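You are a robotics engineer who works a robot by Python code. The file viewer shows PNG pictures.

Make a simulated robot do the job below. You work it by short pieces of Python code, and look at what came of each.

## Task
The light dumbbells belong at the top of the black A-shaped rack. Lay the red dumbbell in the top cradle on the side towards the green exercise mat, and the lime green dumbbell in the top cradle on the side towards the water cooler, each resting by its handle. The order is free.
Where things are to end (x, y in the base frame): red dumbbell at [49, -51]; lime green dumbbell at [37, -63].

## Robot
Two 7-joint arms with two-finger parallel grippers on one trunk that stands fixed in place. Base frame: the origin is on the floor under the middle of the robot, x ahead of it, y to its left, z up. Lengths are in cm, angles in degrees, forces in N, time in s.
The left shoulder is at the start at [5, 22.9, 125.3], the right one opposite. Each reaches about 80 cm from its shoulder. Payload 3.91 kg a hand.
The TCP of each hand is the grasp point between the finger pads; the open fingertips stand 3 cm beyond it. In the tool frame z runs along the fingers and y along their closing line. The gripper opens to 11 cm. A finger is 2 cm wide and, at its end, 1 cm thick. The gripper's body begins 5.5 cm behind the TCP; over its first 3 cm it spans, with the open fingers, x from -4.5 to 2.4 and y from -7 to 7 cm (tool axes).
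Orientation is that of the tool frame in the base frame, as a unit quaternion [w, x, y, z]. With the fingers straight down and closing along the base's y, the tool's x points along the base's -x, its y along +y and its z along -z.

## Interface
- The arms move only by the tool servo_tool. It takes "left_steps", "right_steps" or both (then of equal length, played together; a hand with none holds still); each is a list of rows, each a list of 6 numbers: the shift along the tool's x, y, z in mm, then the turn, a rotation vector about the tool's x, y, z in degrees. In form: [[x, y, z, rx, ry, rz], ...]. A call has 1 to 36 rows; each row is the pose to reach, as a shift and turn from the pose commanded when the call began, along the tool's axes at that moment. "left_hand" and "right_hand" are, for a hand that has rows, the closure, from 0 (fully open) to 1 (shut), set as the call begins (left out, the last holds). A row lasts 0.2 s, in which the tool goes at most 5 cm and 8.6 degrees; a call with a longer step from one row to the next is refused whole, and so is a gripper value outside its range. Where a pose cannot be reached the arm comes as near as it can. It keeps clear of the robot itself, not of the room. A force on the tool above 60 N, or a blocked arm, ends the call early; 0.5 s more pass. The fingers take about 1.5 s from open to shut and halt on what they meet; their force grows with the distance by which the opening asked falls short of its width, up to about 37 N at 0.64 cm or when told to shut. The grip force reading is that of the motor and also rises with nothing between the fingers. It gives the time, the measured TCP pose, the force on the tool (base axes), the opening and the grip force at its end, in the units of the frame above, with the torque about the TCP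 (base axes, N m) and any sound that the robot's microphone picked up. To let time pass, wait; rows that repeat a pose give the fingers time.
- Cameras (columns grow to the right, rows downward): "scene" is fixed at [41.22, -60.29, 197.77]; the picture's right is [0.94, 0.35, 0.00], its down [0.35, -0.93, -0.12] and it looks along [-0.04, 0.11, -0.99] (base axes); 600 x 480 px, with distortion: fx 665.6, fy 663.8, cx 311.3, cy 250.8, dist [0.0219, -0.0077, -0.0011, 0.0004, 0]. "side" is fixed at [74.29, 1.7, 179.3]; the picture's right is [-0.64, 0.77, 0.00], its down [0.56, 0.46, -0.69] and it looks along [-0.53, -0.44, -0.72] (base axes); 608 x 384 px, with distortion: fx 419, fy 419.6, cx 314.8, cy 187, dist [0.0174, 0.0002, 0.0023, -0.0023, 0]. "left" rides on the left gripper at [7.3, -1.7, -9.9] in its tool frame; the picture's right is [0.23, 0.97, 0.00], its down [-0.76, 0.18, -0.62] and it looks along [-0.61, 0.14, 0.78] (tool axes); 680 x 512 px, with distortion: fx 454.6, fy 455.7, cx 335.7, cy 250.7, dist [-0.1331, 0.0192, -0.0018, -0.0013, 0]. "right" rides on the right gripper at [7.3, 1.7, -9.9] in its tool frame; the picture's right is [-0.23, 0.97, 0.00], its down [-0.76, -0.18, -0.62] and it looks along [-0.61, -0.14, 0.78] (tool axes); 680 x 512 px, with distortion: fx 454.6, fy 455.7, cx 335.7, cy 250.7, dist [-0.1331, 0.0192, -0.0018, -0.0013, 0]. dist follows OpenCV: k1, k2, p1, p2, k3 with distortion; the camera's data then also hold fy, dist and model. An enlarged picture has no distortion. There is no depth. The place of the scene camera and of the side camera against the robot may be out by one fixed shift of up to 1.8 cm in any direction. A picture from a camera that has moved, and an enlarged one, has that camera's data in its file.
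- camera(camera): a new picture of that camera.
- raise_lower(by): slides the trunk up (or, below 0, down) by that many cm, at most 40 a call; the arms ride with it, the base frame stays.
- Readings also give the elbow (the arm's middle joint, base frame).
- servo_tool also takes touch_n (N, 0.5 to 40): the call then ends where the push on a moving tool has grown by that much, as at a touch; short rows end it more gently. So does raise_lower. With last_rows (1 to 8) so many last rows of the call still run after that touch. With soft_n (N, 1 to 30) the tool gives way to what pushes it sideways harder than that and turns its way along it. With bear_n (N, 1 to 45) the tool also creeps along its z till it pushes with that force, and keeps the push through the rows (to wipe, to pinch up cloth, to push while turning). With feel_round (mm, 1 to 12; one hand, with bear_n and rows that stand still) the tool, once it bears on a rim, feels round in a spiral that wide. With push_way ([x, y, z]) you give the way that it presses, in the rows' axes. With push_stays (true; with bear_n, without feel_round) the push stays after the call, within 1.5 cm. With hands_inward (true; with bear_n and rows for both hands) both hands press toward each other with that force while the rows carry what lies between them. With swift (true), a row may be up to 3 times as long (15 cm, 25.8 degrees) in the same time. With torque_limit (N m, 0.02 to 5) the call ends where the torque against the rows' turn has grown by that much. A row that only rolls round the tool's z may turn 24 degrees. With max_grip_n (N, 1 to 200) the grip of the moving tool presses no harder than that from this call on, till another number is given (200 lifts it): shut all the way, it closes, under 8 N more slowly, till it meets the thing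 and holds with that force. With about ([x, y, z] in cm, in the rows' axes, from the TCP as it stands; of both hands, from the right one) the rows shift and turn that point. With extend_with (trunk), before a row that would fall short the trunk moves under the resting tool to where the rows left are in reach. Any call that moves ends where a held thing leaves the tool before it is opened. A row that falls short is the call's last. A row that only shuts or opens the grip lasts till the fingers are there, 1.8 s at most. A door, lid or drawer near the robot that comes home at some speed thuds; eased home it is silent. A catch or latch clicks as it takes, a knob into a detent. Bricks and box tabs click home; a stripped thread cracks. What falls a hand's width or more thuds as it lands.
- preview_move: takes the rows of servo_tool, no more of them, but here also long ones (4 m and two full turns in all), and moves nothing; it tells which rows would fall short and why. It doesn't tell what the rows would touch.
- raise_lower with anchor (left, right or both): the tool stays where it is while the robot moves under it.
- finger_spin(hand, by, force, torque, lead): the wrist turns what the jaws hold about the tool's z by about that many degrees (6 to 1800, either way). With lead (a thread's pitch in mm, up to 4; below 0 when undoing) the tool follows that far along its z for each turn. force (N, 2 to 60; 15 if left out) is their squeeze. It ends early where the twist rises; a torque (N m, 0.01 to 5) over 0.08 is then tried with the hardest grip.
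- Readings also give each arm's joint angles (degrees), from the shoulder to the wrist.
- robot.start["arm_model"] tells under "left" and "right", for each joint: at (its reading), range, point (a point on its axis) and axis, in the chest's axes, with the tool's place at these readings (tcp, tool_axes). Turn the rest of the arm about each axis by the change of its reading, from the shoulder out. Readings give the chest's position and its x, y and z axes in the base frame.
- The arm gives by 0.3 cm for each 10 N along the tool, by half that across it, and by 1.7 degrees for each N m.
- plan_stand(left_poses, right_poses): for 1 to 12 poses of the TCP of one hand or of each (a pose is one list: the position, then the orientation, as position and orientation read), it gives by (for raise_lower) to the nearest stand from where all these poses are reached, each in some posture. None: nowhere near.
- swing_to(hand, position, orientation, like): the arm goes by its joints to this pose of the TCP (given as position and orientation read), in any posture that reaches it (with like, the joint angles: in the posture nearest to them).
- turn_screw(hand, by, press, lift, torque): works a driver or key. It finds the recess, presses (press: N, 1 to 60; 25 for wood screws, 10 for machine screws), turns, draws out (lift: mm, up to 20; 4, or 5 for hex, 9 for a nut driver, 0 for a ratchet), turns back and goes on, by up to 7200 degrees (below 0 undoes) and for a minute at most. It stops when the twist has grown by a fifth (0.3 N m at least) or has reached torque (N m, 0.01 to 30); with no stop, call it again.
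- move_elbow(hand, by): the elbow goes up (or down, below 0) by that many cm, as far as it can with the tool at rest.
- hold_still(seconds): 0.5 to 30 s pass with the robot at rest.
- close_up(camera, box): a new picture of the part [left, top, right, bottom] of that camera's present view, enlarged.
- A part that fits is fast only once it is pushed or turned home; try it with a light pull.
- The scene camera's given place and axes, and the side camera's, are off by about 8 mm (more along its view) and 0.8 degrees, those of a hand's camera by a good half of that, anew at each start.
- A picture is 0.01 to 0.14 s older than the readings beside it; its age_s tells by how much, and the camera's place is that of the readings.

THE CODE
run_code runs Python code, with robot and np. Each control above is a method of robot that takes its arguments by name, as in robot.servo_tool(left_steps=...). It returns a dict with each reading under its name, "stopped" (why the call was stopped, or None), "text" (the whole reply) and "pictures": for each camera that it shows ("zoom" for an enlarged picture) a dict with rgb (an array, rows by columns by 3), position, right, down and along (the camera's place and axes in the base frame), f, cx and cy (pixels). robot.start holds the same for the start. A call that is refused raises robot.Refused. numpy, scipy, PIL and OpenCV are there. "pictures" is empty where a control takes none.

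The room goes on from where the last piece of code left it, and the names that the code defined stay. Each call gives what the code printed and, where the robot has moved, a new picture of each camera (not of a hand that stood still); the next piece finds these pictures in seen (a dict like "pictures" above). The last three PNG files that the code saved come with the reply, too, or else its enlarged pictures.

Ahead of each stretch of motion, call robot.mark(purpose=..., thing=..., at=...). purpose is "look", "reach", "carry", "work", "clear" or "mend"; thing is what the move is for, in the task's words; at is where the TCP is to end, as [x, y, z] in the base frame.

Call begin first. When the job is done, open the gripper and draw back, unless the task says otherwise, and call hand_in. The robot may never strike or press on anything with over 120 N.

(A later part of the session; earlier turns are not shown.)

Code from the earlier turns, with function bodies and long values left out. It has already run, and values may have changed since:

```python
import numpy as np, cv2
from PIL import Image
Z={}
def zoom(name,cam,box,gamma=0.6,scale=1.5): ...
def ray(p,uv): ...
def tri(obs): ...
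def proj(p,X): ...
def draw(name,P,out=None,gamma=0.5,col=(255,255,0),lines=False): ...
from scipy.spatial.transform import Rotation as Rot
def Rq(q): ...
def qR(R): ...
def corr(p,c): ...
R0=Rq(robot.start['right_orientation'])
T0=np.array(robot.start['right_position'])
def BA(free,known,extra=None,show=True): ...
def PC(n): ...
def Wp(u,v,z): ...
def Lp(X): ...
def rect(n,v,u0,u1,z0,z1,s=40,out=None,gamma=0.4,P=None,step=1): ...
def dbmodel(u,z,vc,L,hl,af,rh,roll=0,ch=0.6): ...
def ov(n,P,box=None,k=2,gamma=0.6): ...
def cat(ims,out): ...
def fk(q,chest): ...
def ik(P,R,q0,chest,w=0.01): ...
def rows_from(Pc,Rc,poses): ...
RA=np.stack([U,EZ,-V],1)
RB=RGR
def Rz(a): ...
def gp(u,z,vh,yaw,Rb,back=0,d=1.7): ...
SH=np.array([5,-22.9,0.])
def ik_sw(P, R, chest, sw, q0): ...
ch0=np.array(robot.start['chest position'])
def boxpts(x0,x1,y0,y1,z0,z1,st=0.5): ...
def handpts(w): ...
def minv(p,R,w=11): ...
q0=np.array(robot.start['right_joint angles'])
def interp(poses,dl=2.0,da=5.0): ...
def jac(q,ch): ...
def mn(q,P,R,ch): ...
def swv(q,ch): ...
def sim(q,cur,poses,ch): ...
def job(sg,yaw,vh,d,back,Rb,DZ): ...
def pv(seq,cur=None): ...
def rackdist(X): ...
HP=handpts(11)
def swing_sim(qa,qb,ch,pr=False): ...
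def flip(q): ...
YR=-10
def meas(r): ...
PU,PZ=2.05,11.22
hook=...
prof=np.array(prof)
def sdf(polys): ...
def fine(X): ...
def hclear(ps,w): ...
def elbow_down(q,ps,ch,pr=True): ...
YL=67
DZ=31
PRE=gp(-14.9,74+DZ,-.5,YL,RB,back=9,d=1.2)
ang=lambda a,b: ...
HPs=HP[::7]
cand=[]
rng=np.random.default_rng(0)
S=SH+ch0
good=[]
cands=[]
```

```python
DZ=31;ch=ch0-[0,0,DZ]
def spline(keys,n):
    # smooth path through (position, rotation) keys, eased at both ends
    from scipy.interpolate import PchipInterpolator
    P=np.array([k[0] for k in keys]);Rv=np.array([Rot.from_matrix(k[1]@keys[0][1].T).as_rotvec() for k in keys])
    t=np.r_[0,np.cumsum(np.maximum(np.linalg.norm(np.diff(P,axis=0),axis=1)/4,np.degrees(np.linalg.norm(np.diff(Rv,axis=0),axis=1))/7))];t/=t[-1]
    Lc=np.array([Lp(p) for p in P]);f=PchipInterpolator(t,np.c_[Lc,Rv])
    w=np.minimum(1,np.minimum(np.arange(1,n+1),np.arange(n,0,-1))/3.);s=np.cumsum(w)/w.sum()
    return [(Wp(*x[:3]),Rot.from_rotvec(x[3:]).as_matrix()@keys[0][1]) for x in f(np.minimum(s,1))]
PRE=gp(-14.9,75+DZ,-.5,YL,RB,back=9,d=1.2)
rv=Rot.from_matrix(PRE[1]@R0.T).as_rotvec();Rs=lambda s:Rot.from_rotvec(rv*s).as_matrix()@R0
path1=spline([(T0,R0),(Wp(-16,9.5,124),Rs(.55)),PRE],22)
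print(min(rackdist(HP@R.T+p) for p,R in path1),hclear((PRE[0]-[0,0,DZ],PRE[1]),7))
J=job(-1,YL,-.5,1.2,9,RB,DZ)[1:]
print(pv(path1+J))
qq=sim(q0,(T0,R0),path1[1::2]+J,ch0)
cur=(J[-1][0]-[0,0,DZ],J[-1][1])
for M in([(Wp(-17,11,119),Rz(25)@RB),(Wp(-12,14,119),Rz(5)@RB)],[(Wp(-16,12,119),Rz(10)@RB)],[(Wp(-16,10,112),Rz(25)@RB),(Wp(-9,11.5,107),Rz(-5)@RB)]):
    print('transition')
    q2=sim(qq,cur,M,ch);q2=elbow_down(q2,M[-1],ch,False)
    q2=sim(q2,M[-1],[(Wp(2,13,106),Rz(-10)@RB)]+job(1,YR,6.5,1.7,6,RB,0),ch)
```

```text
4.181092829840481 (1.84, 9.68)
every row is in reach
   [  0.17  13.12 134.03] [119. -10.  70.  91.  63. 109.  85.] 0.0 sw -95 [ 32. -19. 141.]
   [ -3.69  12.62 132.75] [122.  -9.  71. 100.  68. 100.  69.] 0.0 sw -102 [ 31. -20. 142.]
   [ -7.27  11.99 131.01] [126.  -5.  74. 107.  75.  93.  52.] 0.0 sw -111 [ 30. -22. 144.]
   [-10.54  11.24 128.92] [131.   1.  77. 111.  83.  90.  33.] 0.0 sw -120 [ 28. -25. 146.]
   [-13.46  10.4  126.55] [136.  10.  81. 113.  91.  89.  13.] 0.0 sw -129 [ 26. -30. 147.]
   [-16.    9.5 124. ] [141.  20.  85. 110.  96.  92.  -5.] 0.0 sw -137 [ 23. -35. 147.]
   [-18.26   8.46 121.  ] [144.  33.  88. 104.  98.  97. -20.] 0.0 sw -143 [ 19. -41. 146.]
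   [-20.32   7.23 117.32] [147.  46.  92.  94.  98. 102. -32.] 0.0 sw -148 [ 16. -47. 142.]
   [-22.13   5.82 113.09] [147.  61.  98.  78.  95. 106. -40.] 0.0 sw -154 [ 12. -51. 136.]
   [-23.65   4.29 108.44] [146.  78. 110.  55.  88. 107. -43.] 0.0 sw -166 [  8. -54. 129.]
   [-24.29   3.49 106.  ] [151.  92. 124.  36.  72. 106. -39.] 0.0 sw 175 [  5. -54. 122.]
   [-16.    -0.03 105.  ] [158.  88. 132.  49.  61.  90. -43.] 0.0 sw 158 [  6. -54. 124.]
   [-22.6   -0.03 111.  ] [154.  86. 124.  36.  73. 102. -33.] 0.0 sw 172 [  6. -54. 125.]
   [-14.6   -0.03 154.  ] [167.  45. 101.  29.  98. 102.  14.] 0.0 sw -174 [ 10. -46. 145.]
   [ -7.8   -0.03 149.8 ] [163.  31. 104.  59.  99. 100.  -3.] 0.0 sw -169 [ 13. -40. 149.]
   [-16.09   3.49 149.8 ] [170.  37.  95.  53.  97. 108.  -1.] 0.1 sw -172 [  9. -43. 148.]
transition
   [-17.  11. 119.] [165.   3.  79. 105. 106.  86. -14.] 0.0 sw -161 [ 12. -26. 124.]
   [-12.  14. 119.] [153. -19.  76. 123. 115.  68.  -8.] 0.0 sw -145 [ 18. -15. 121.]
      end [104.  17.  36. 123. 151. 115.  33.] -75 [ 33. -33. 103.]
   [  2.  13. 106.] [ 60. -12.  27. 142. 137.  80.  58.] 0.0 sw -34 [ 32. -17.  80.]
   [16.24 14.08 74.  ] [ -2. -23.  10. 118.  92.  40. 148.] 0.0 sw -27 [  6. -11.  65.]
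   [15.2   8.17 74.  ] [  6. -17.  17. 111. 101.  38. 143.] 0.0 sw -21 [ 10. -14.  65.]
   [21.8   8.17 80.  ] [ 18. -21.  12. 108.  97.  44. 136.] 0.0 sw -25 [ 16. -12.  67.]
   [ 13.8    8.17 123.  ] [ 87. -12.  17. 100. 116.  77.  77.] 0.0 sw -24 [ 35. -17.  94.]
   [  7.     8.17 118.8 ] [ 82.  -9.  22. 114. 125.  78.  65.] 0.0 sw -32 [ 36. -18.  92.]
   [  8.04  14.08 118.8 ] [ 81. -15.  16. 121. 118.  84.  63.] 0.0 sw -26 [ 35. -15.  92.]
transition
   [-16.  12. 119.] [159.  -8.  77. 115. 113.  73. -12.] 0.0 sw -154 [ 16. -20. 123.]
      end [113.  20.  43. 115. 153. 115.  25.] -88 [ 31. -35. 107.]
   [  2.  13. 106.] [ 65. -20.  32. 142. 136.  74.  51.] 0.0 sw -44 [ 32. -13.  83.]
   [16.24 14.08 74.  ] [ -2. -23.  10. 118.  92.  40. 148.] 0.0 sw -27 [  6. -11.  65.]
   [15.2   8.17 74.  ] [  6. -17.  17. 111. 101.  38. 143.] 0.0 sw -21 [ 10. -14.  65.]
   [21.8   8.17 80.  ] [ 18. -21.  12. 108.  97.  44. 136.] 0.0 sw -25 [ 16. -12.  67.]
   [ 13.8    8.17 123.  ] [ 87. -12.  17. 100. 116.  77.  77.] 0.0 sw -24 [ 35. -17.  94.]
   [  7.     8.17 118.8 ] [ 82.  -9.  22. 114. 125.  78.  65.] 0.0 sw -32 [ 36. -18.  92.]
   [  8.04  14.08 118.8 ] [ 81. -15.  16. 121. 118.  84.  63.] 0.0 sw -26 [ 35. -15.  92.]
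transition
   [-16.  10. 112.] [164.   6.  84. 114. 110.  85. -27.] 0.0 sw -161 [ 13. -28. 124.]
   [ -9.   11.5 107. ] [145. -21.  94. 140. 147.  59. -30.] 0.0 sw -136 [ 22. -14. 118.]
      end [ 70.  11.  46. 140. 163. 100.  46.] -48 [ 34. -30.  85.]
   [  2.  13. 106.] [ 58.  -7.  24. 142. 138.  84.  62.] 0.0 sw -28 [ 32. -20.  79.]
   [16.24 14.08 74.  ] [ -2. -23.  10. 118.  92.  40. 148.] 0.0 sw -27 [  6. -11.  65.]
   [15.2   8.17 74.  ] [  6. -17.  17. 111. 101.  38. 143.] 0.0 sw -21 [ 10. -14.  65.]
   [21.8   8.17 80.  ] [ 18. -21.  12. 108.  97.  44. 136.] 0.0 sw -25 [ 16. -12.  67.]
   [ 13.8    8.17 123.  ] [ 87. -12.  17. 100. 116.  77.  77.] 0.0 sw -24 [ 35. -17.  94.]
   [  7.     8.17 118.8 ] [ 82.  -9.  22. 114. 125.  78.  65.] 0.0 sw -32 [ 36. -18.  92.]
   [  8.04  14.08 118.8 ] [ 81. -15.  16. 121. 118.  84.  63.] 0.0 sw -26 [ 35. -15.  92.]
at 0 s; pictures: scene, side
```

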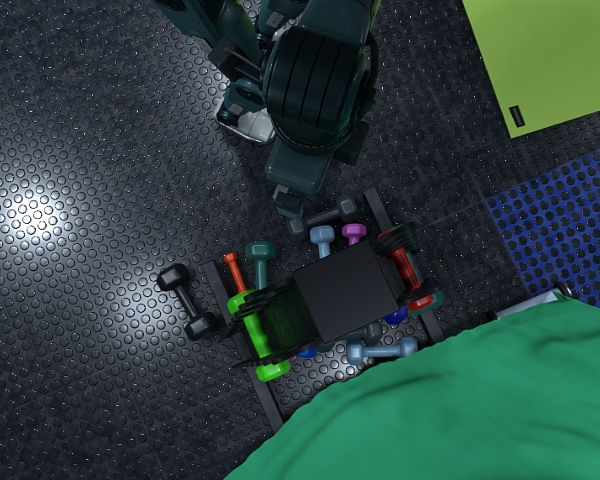

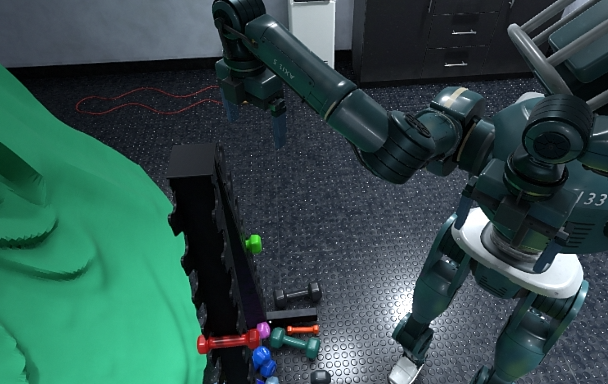

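```python
fl=lambda a:[float(x) for x in a]
def brief(r):
    p,R=meas(r)
    print('t',r['time'],'stopped',r['stopped'],'| uvz',Lp(p),'z',R[:,2].round(3).tolist(),'y',R[:,1].round(3).tolist())
    print('   F',r['right_contact_force'],'T',r['right_torque'],'w',r['right_grip_width'],'g',r['right_finger_force'],'q',r['right_joint angles'],'elbow',r['right_elbow'],'chest',r['chest position'])
    for k in r:
        if 'sound' in k: print(k,r[k])
CUR=(T0,R0)
def go(path,**kw):
    global CUR,last
    last=robot.servo_tool(right_steps=rows_from(*CUR,path),**kw)
    CUR=path[-1] if not last['stopped'] else meas(last)
    brief(last);return last
robot.mark(purpose='reach',thing='lime green dumbbell',at=fl(gp(-14.9,73.95,-.5,YL,RB,d=1.2)[0]))
r=go(path1,right_hand=0.36)
print(Lp(CUR[0]),CUR[1][:,2])
```

```text
t 5.0 stopped None | uvz [-24.27   3.56 106.01] z [0.926, 0.377, -0.002] y [-0.002, -0.002, -1.0]
   F [0.2, 0.2, -0.5] T [0.05, -0.01, 0.02] w 6.99 g 0.1 q [154.9, 91.4, 118.8, 36.2, 72.8, 105.8, -39.3] elbow [4.9, -53.75, 122.83] chest [-0.06, 0.13, 125.21]
[-24.29   3.49 106.  ] [0.93 0.38 0.  ]
at 5 s; pictures: scene, right, side
```

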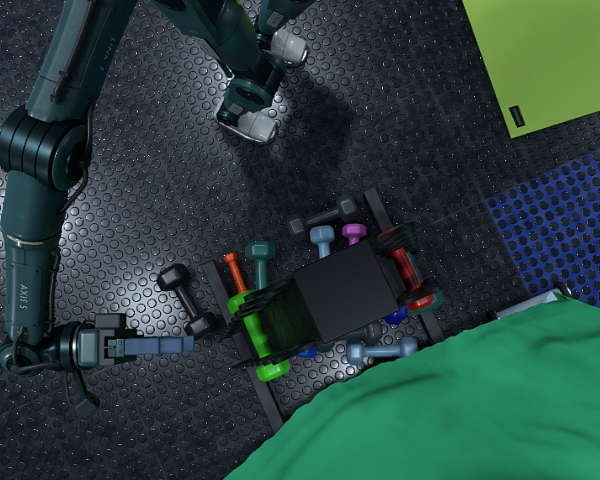

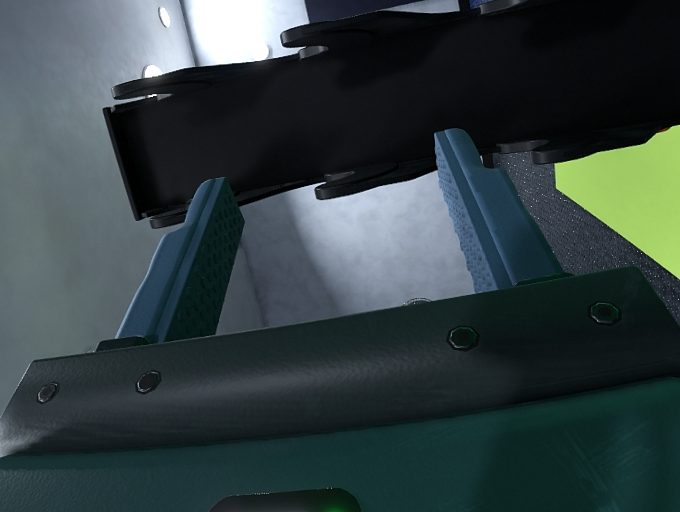

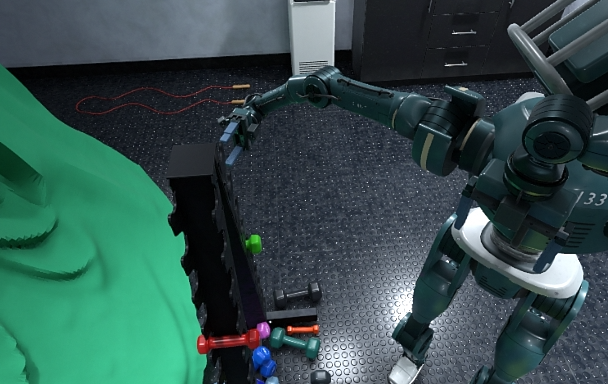

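```python
def racklines(sg=(-1,1),vs=(4.36,3.7,-3.7,-4.36)):
    P=[[Wp(s*u,v,z) for u,z in prof[1:-1]] for s in sg for v in vs]
    P.append([Wp(a,b,123.6) for a,b in((4.62,4.36),(-4.62,4.36),(-4.62,-4.36),(4.62,-4.36),(4.62,4.36))])
    return P
def handlines(p,R,w):
    h=w/2;P=[]
    for s in(1,-1): P.append([p+R@np.array(t) for t in((1,s*(h+.5),-5.5),(1,s*(h+.5),3.25),(-1,s*(h+.5),3.25),(-1,s*(h+.5),-5.5))])
    P.append([p+R@np.array(t) for t in((2.4,7,-5.5),(2.4,-7,-5.5),(-4.5,-7,-5.5),(-4.5,7,-5.5),(2.4,7,-5.5))])
    return P
def grab(name,cam,box): Z[name]=robot.close_up(camera=cam,box=box)['pictures']['zoom']
grab('r8','right',[80,0,420,250]);grab('s7','scene',[70,270,290,430])
Image.fromarray(ov('r8',racklines((-1,),(3.7,-3.7)),box=[0,0,680,512],k=1.6,gamma=.4)).save('a.png')
Image.fromarray(ov('s7',handlines(*meas(r),7),box=[0,0,600,479],k=1.6)).save('b.png')
```

```text
at 5 s; pictures: a.png, b.png
```

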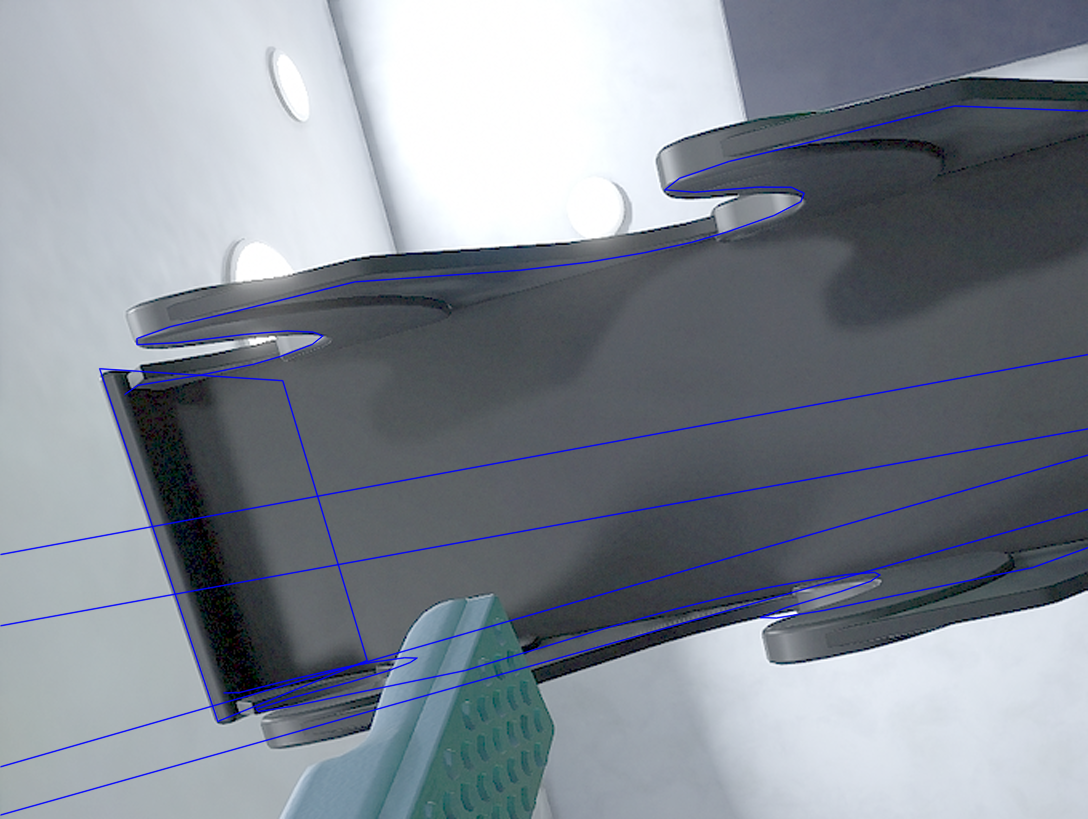

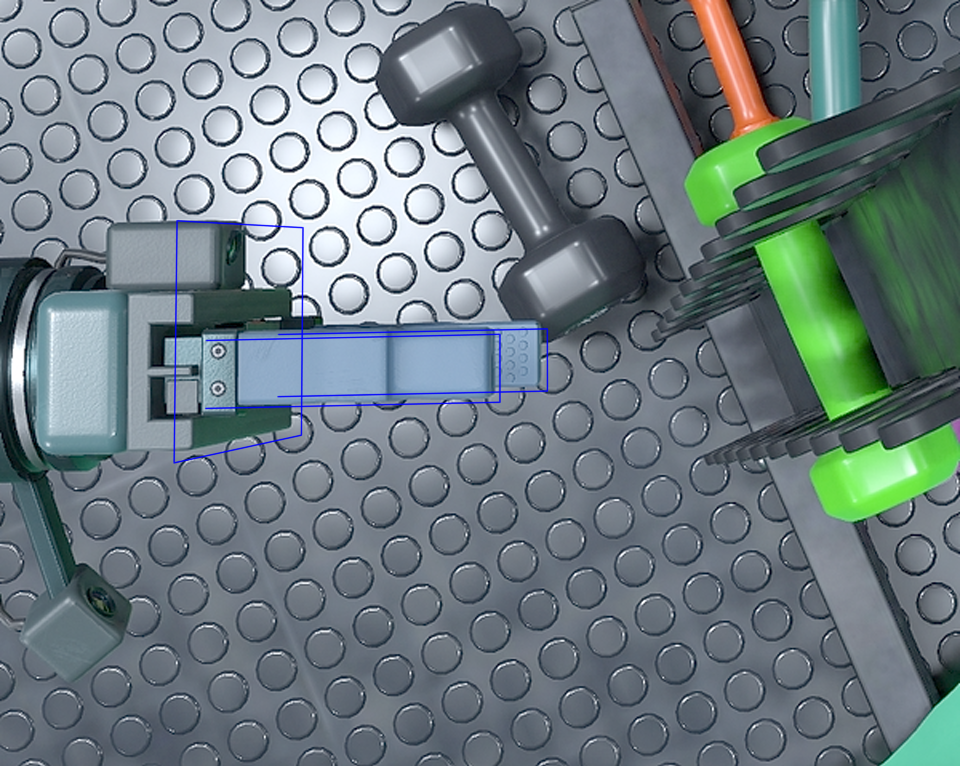

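```python
r=robot.raise_lower(by=-31);brief(r);print(r['left_position'],r['trunk travel left (down, up)'])
CUR=(CUR[0]+[0,0,r['chest position'][2]-125.21],CUR[1]);print(Lp(CUR[0]))
grab('r9','right',[130,0,530,300]);grab('s8','scene',[130,270,310,400])
Pl=dbmodel(-14.9,73.95,0.35,16.6,3.3,5.5,1.55,ch=.7)
def hooklines(sg,ks,vs): return [[Wp(sg*(6.7+PU*k+a),v,117.3-PZ*k+b) for a,b in hook] for k in ks for v in vs]
Image.fromarray(ov('r9',hooklines(-1,(3,4),(3.7,-3.7))+Pl,box=[0,0,680,512],k=1.6,gamma=.5)).save('a.png')
Image.fromarray(ov('s8',handlines(*meas(r),7)+Pl,box=[0,0,600,479],k=1.6)).save('b.png')
```

```text
t 9.4 stopped None | uvz [-24.26   3.45  74.83] z [0.926, 0.377, 0.0] y [0.0, 0.0, -1.0]
   F [-1.0, 0.1, -0.3] T [0.0, -0.03, -0.02] w 6.99 g 0.1 q [158.8, 91.7, 114.8, 35.8, 72.9, 105.9, -39.1] elbow [4.65, -53.87, 91.58] chest [0.01, -0.02, 94.4]
[28.84, -1.76, 100.43] [-16.3, 34.0]
[-24.29   3.49  75.19]
at 9 s; pictures: scene, right, left, side, a.png, b.png
```

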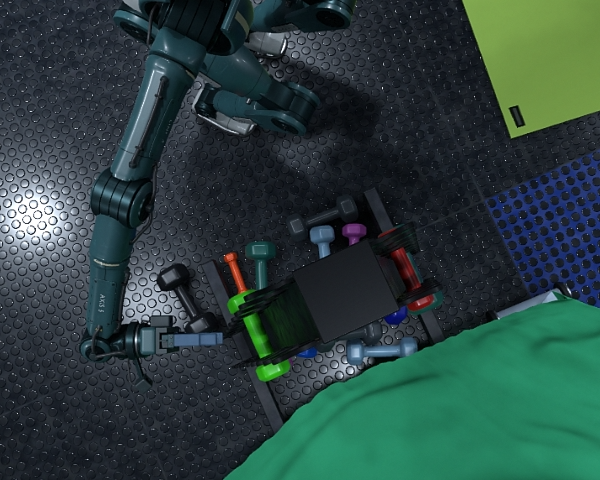

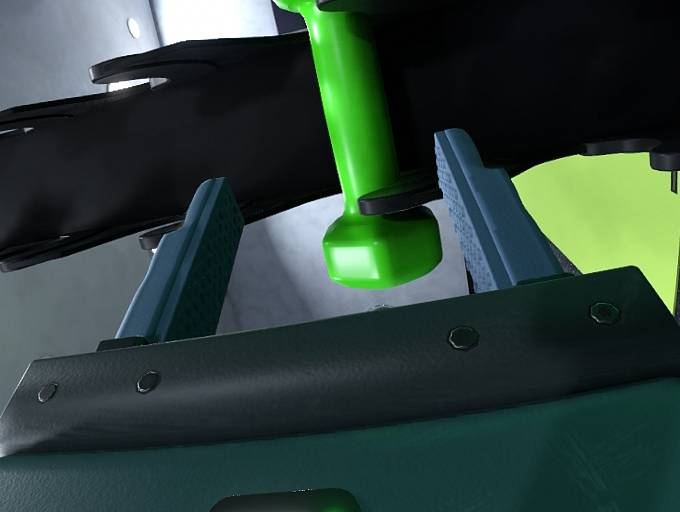

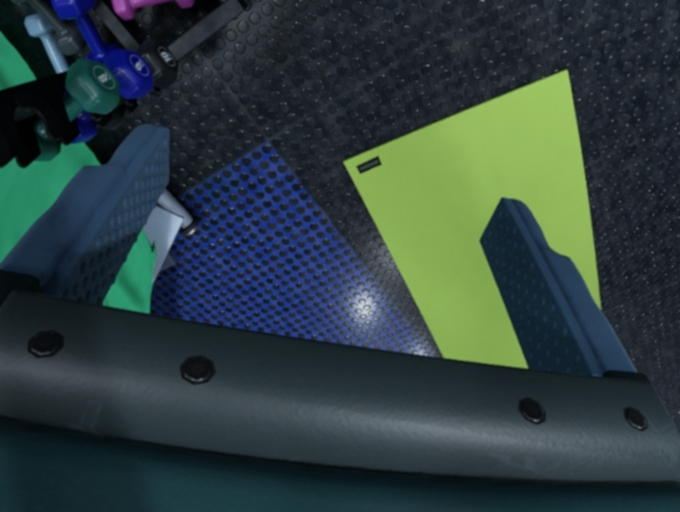

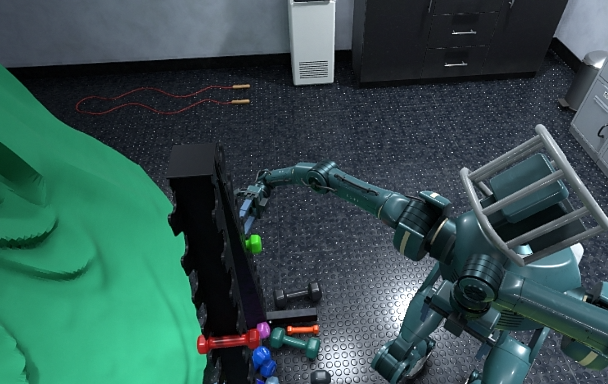

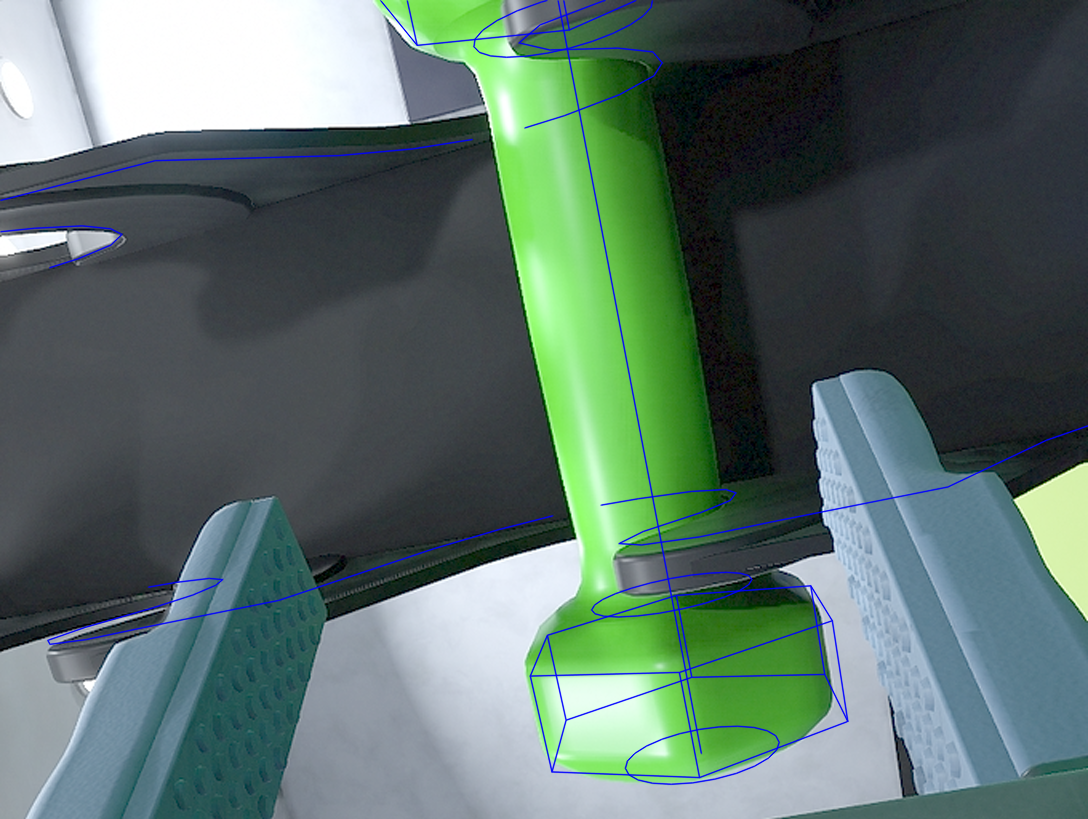

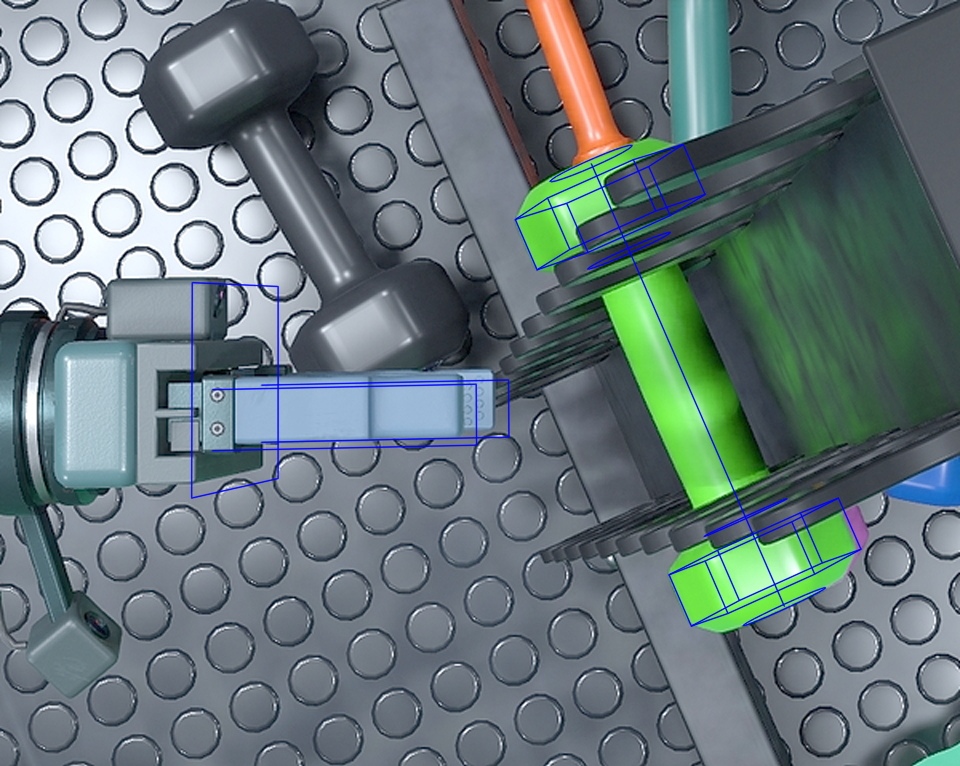

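```python
CUR=(meas(r)[0],CUR[1])
VL,DL=-0.65,1.0
LG=lambda u,z,back=0:gp(-u,z,VL,YL,RB,back=back,d=DL)
app=spline([CUR,LG(14.9,74.1,3),LG(14.9,73.95)],8)
lift=[LG(14.9+a,73.95+b) for a,b in((0.05,.5),(.3,1.4),(.8,2.3),(1.6,3.2),(2.8,3.9),(4.2,4.7),(5.6,6.2),(6.2,8.5))]
up=[LG(u,z) for u,z in zip(np.linspace(21.1,15,12)[1:],np.linspace(82.45,118.5,12)[1:])]+[LG(14.3,121),LG(13,122.6)]
place=[LG(u,z) for u,z in((11.5,122.9),(10,122.7),(8.8,122.1),(7.9,121.2),(7.2,120.2),(6.85,119.4),(6.7,118.85))]
print([hclear(p,7) for p in app]);print([hclear(p,3.1) for p in lift+place])
print(pv([app[-1]]+lift+up+place+[LG(6.7,118.85,9)],CUR))
robot.mark(purpose='reach',thing='lime green dumbbell',at=fl(app[-1][0]))
r=go(app)
if not r['stopped'] and np.linalg.norm(r['right_contact_force'])<4:
    r=go([CUR],right_hand=1.0)
grab('s9','scene',[170,275,320,390])
Image.fromarray(ov('s9',[],box=[0,0,600,479],k=1.6)).save('b.png')
```

```text
[(1.49, 9.08), (1.26, 8.15), (1.29, 6.73), (1.12, 5.2), (1.14, 3.66), (1.15, 2.12), (1.15, 1.09), (1.15, 0.58)]
[(1.13, 0.63), (1.23, 0.87), (1.23, 1.32), (1.23, 2.05), (1.23, 3.15), (1.28, 4.44), (2.11, 5.77), (2.58, 6.71), (1.58, 5.01), (1.9, 3.62), (1.69, 2.52), (0.79, 1.68), (0.51, 1.06), (1.16, 0.72), (1.13, 0.58)]
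every row is in reach
t 11.3 stopped None | uvz [-16.13  -0.12  74.14] z [0.925, 0.379, -0.006] y [-0.006, -0.003, -1.0]
   F [-5.7, -1.6, 1.9] T [-0.05, 0.22, 0.09] w 7.0 g 0.1 q [167.4, 88.4, 124.3, 48.9, 59.8, 89.4, -43.1] elbow [5.98, -53.91, 93.26] chest [-0.04, -0.01, 94.4]
at 11 s; pictures: scene, right, side, b.png
```

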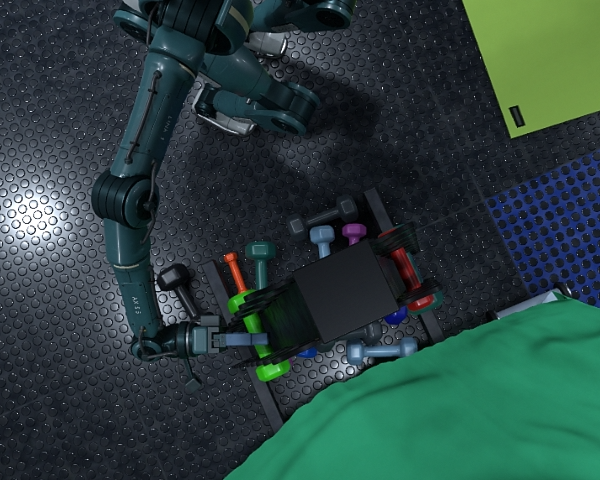

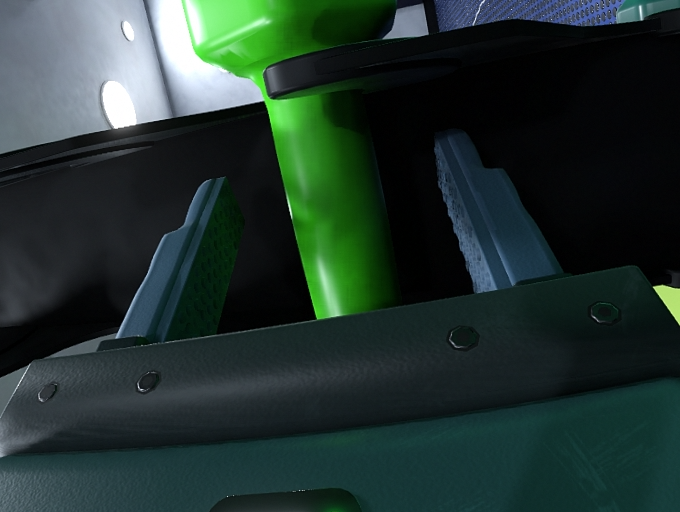

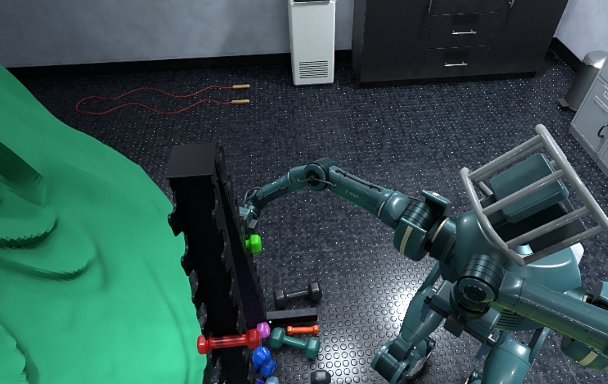

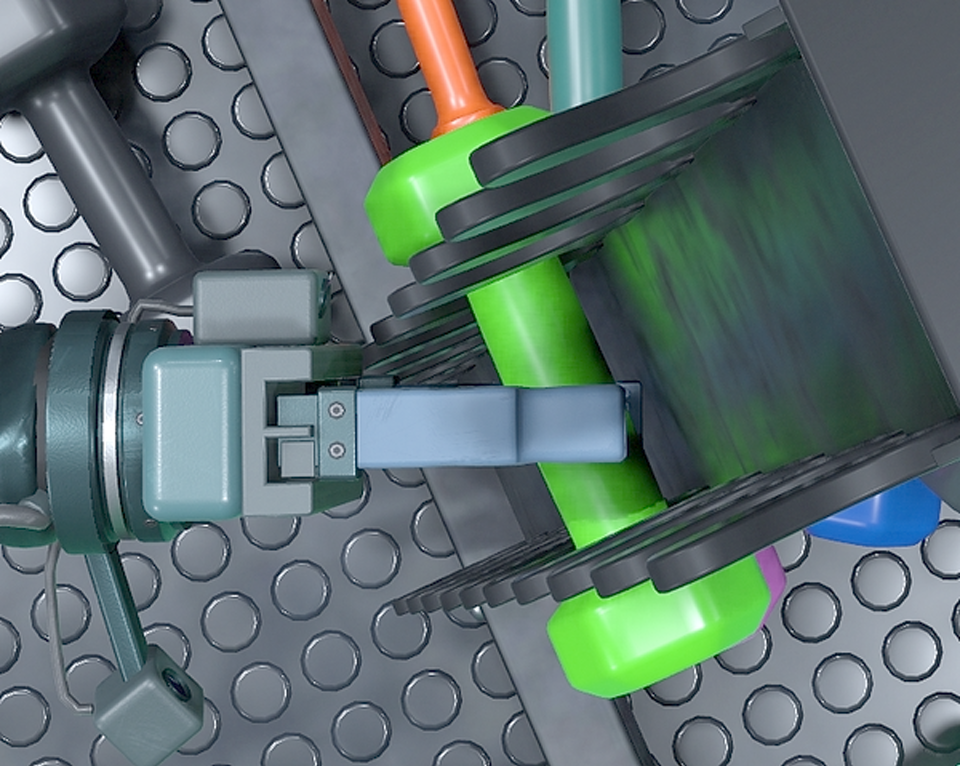

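```python
DL=1.45
r=go([LG(14.9,73.9)]*6,right_hand=1.0)
grab('r10','right',[160,0,560,330])
Image.fromarray(ov('r10',hooklines(-1,(4,),(-3.7,))+Pl,box=[0,0,680,512],k=1.4,gamma=.5)).save('a.png')
```

```text
t 12.5 stopped None | uvz [-16.2   -0.08  74.06] z [0.927, 0.374, 0.001] y [0.001, -0.001, -1.0]
   F [-0.2, 1.5, 0.4] T [-0.02, 0.02, -0.06] w 2.85 g 37.0 q [167.1, 88.5, 123.9, 49.1, 60.7, 89.8, -43.6] elbow [5.98, -53.82, 93.33] chest [0.01, -0.01, 94.39]
at 13 s; pictures: scene, right, side, a.png
```

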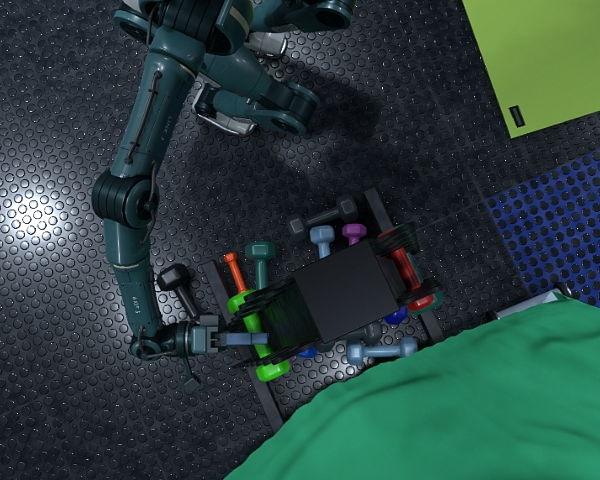

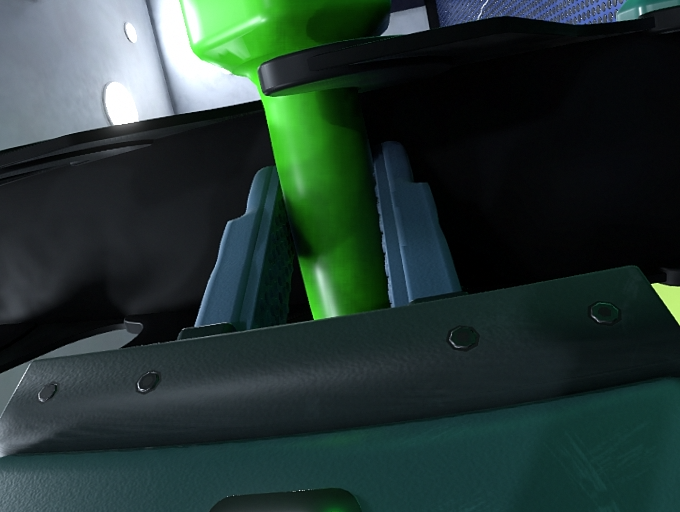

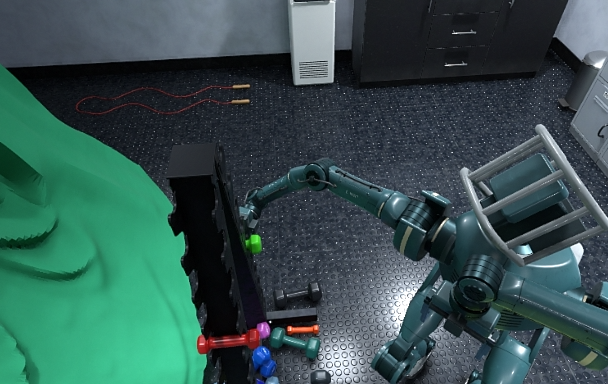

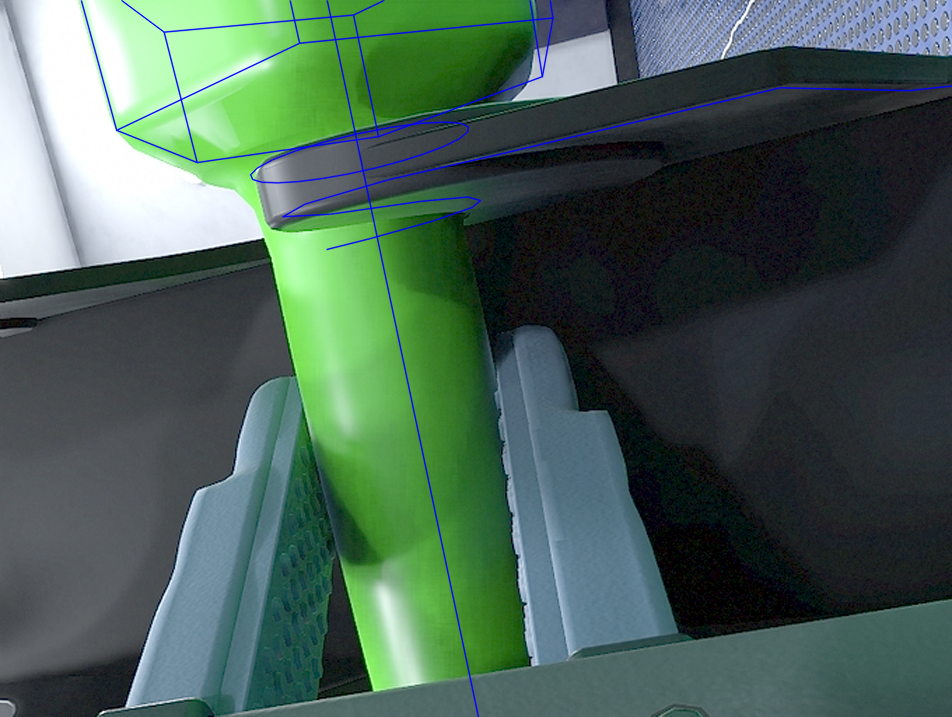

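```python
def LG2(u,z,dv=-0.3,back=0): return gp(-u,z,VL+dv,YL,RB,back=back,d=DL)
lift=[LG2(14.9+a,73.95+b,dv) for a,b,dv in((0.05,.5,0),(.3,1.4,-.15),(.8,2.4,-.3),(1.6,3.3,-.3),(2.8,4.0,-.3),(4.2,4.8,-.3),(5.6,6.3,-.3),(6.2,8.7,-.3))]
up=[LG2(u,z) for u,z in zip(np.linspace(21.1,15.1,12)[1:],np.linspace(82.65,118,12)[1:])]+[LG2(14.6,120.4),LG2(14,121.9),LG2(13.5,122.5)]
print(pv(lift+up,CUR))
robot.mark(purpose='carry',thing='lime green dumbbell',at=fl(LG2(6.7,118.85)[0]))
r=go(lift+up)
grab('r11','right',[160,0,600,330]);grab('s10','scene',[170,260,350,400])
p,R=meas(r);c=Lp(p+R[:,2]*DL);print(c)
Pl2=dbmodel(c[0],c[2],c[1]+1.0,16.6,3.3,5.5,1.55,ch=.7)
cat([ov('r11',hooklines(-1,(0,),(-3.7,3.7))+Pl2,box=[0,0,680,512],k=1.3,gamma=.5),ov('s10',Pl2,box=[0,0,600,479],k=1.4)],'a.png')
```

```text
every row is in reach
t 18.0 stopped None | uvz [-15.    -0.1  122.75] z [0.927, 0.376, -0.001] y [-0.001, -0.001, -1.0]
   F [-0.9, 0.1, -13.9] T [-0.12, 0.09, -0.02] w 2.85 g 36.8 q [167.3, 44.9, 101.0, 31.2, 97.9, 102.8, 12.8] elbow [9.84, -46.22, 114.59] chest [-0.01, -0.07, 94.39]
[-13.67  -0.67 122.75]
at 18 s; pictures: scene, right, side, a.png
```

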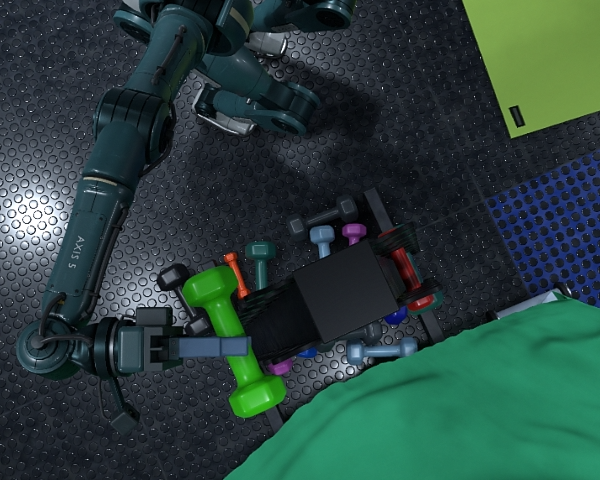

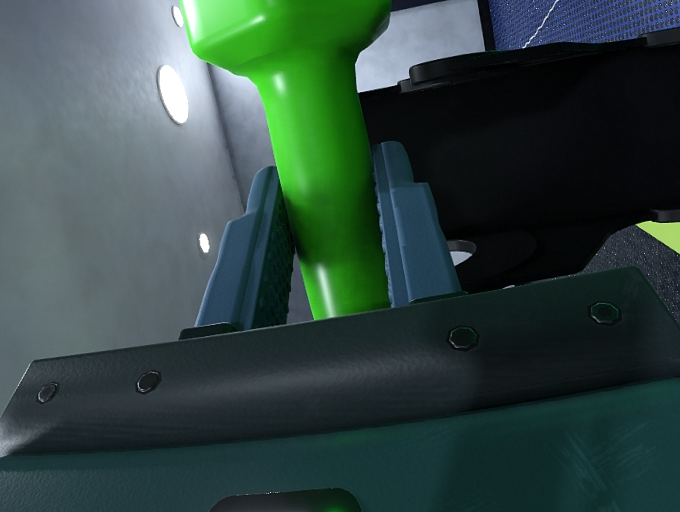

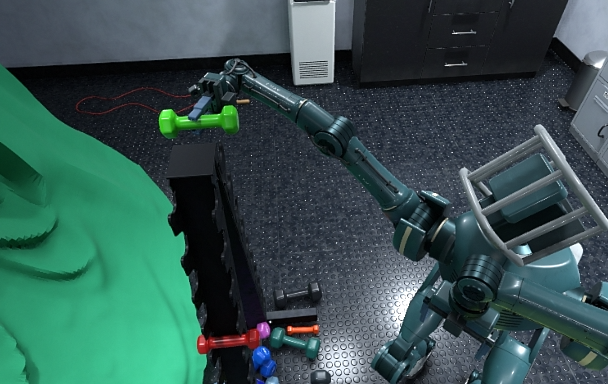

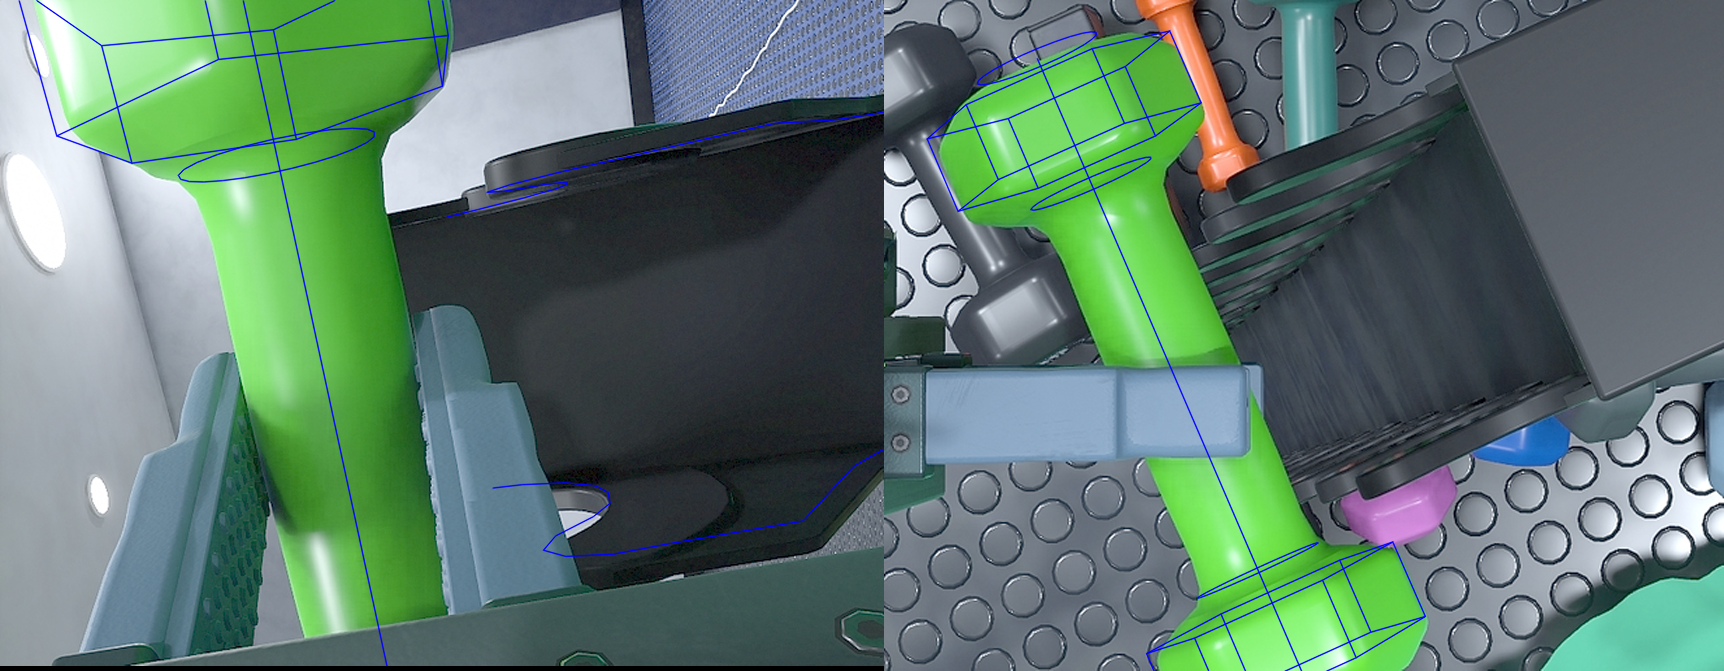

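```python
CUR=(meas(r)[0],CUR[1])
place=[LG2(u,z,0) for u,z in((12.8,122.7),(11.4,122.5),(9.8,122.15),(8.6,121.45),(7.8,120.6),(7.2,119.85),(6.85,119.3),(6.72,118.95),(6.7,118.75))]
robot.mark(purpose='carry',thing='lime green dumbbell',at=fl(place[-1][0]))
r=go(place)
grab('r12','right',[160,0,600,330]);grab('s11','scene',[200,250,370,390])
cat([ov('r12',[],box=[0,0,680,512],k=1.2,gamma=.5),ov('s11',[],box=[0,0,600,479],k=1.3)],'a.png')
```

```text
t 20.0 stopped None | uvz [ -7.89  -0.12 118.88] z [0.928, 0.373, 0.004] y [0.004, 0.001, -1.0]
   F [0.3, -4.1, -6.3] T [0.06, 0.13, -0.01] w 2.85 g 36.7 q [162.8, 30.6, 104.3, 60.1, 99.2, 100.0, -3.6] elbow [13.3, -40.38, 118.61] chest [-0.03, -0.06, 94.4]
at 20 s; pictures: scene, right, side, a.png
```

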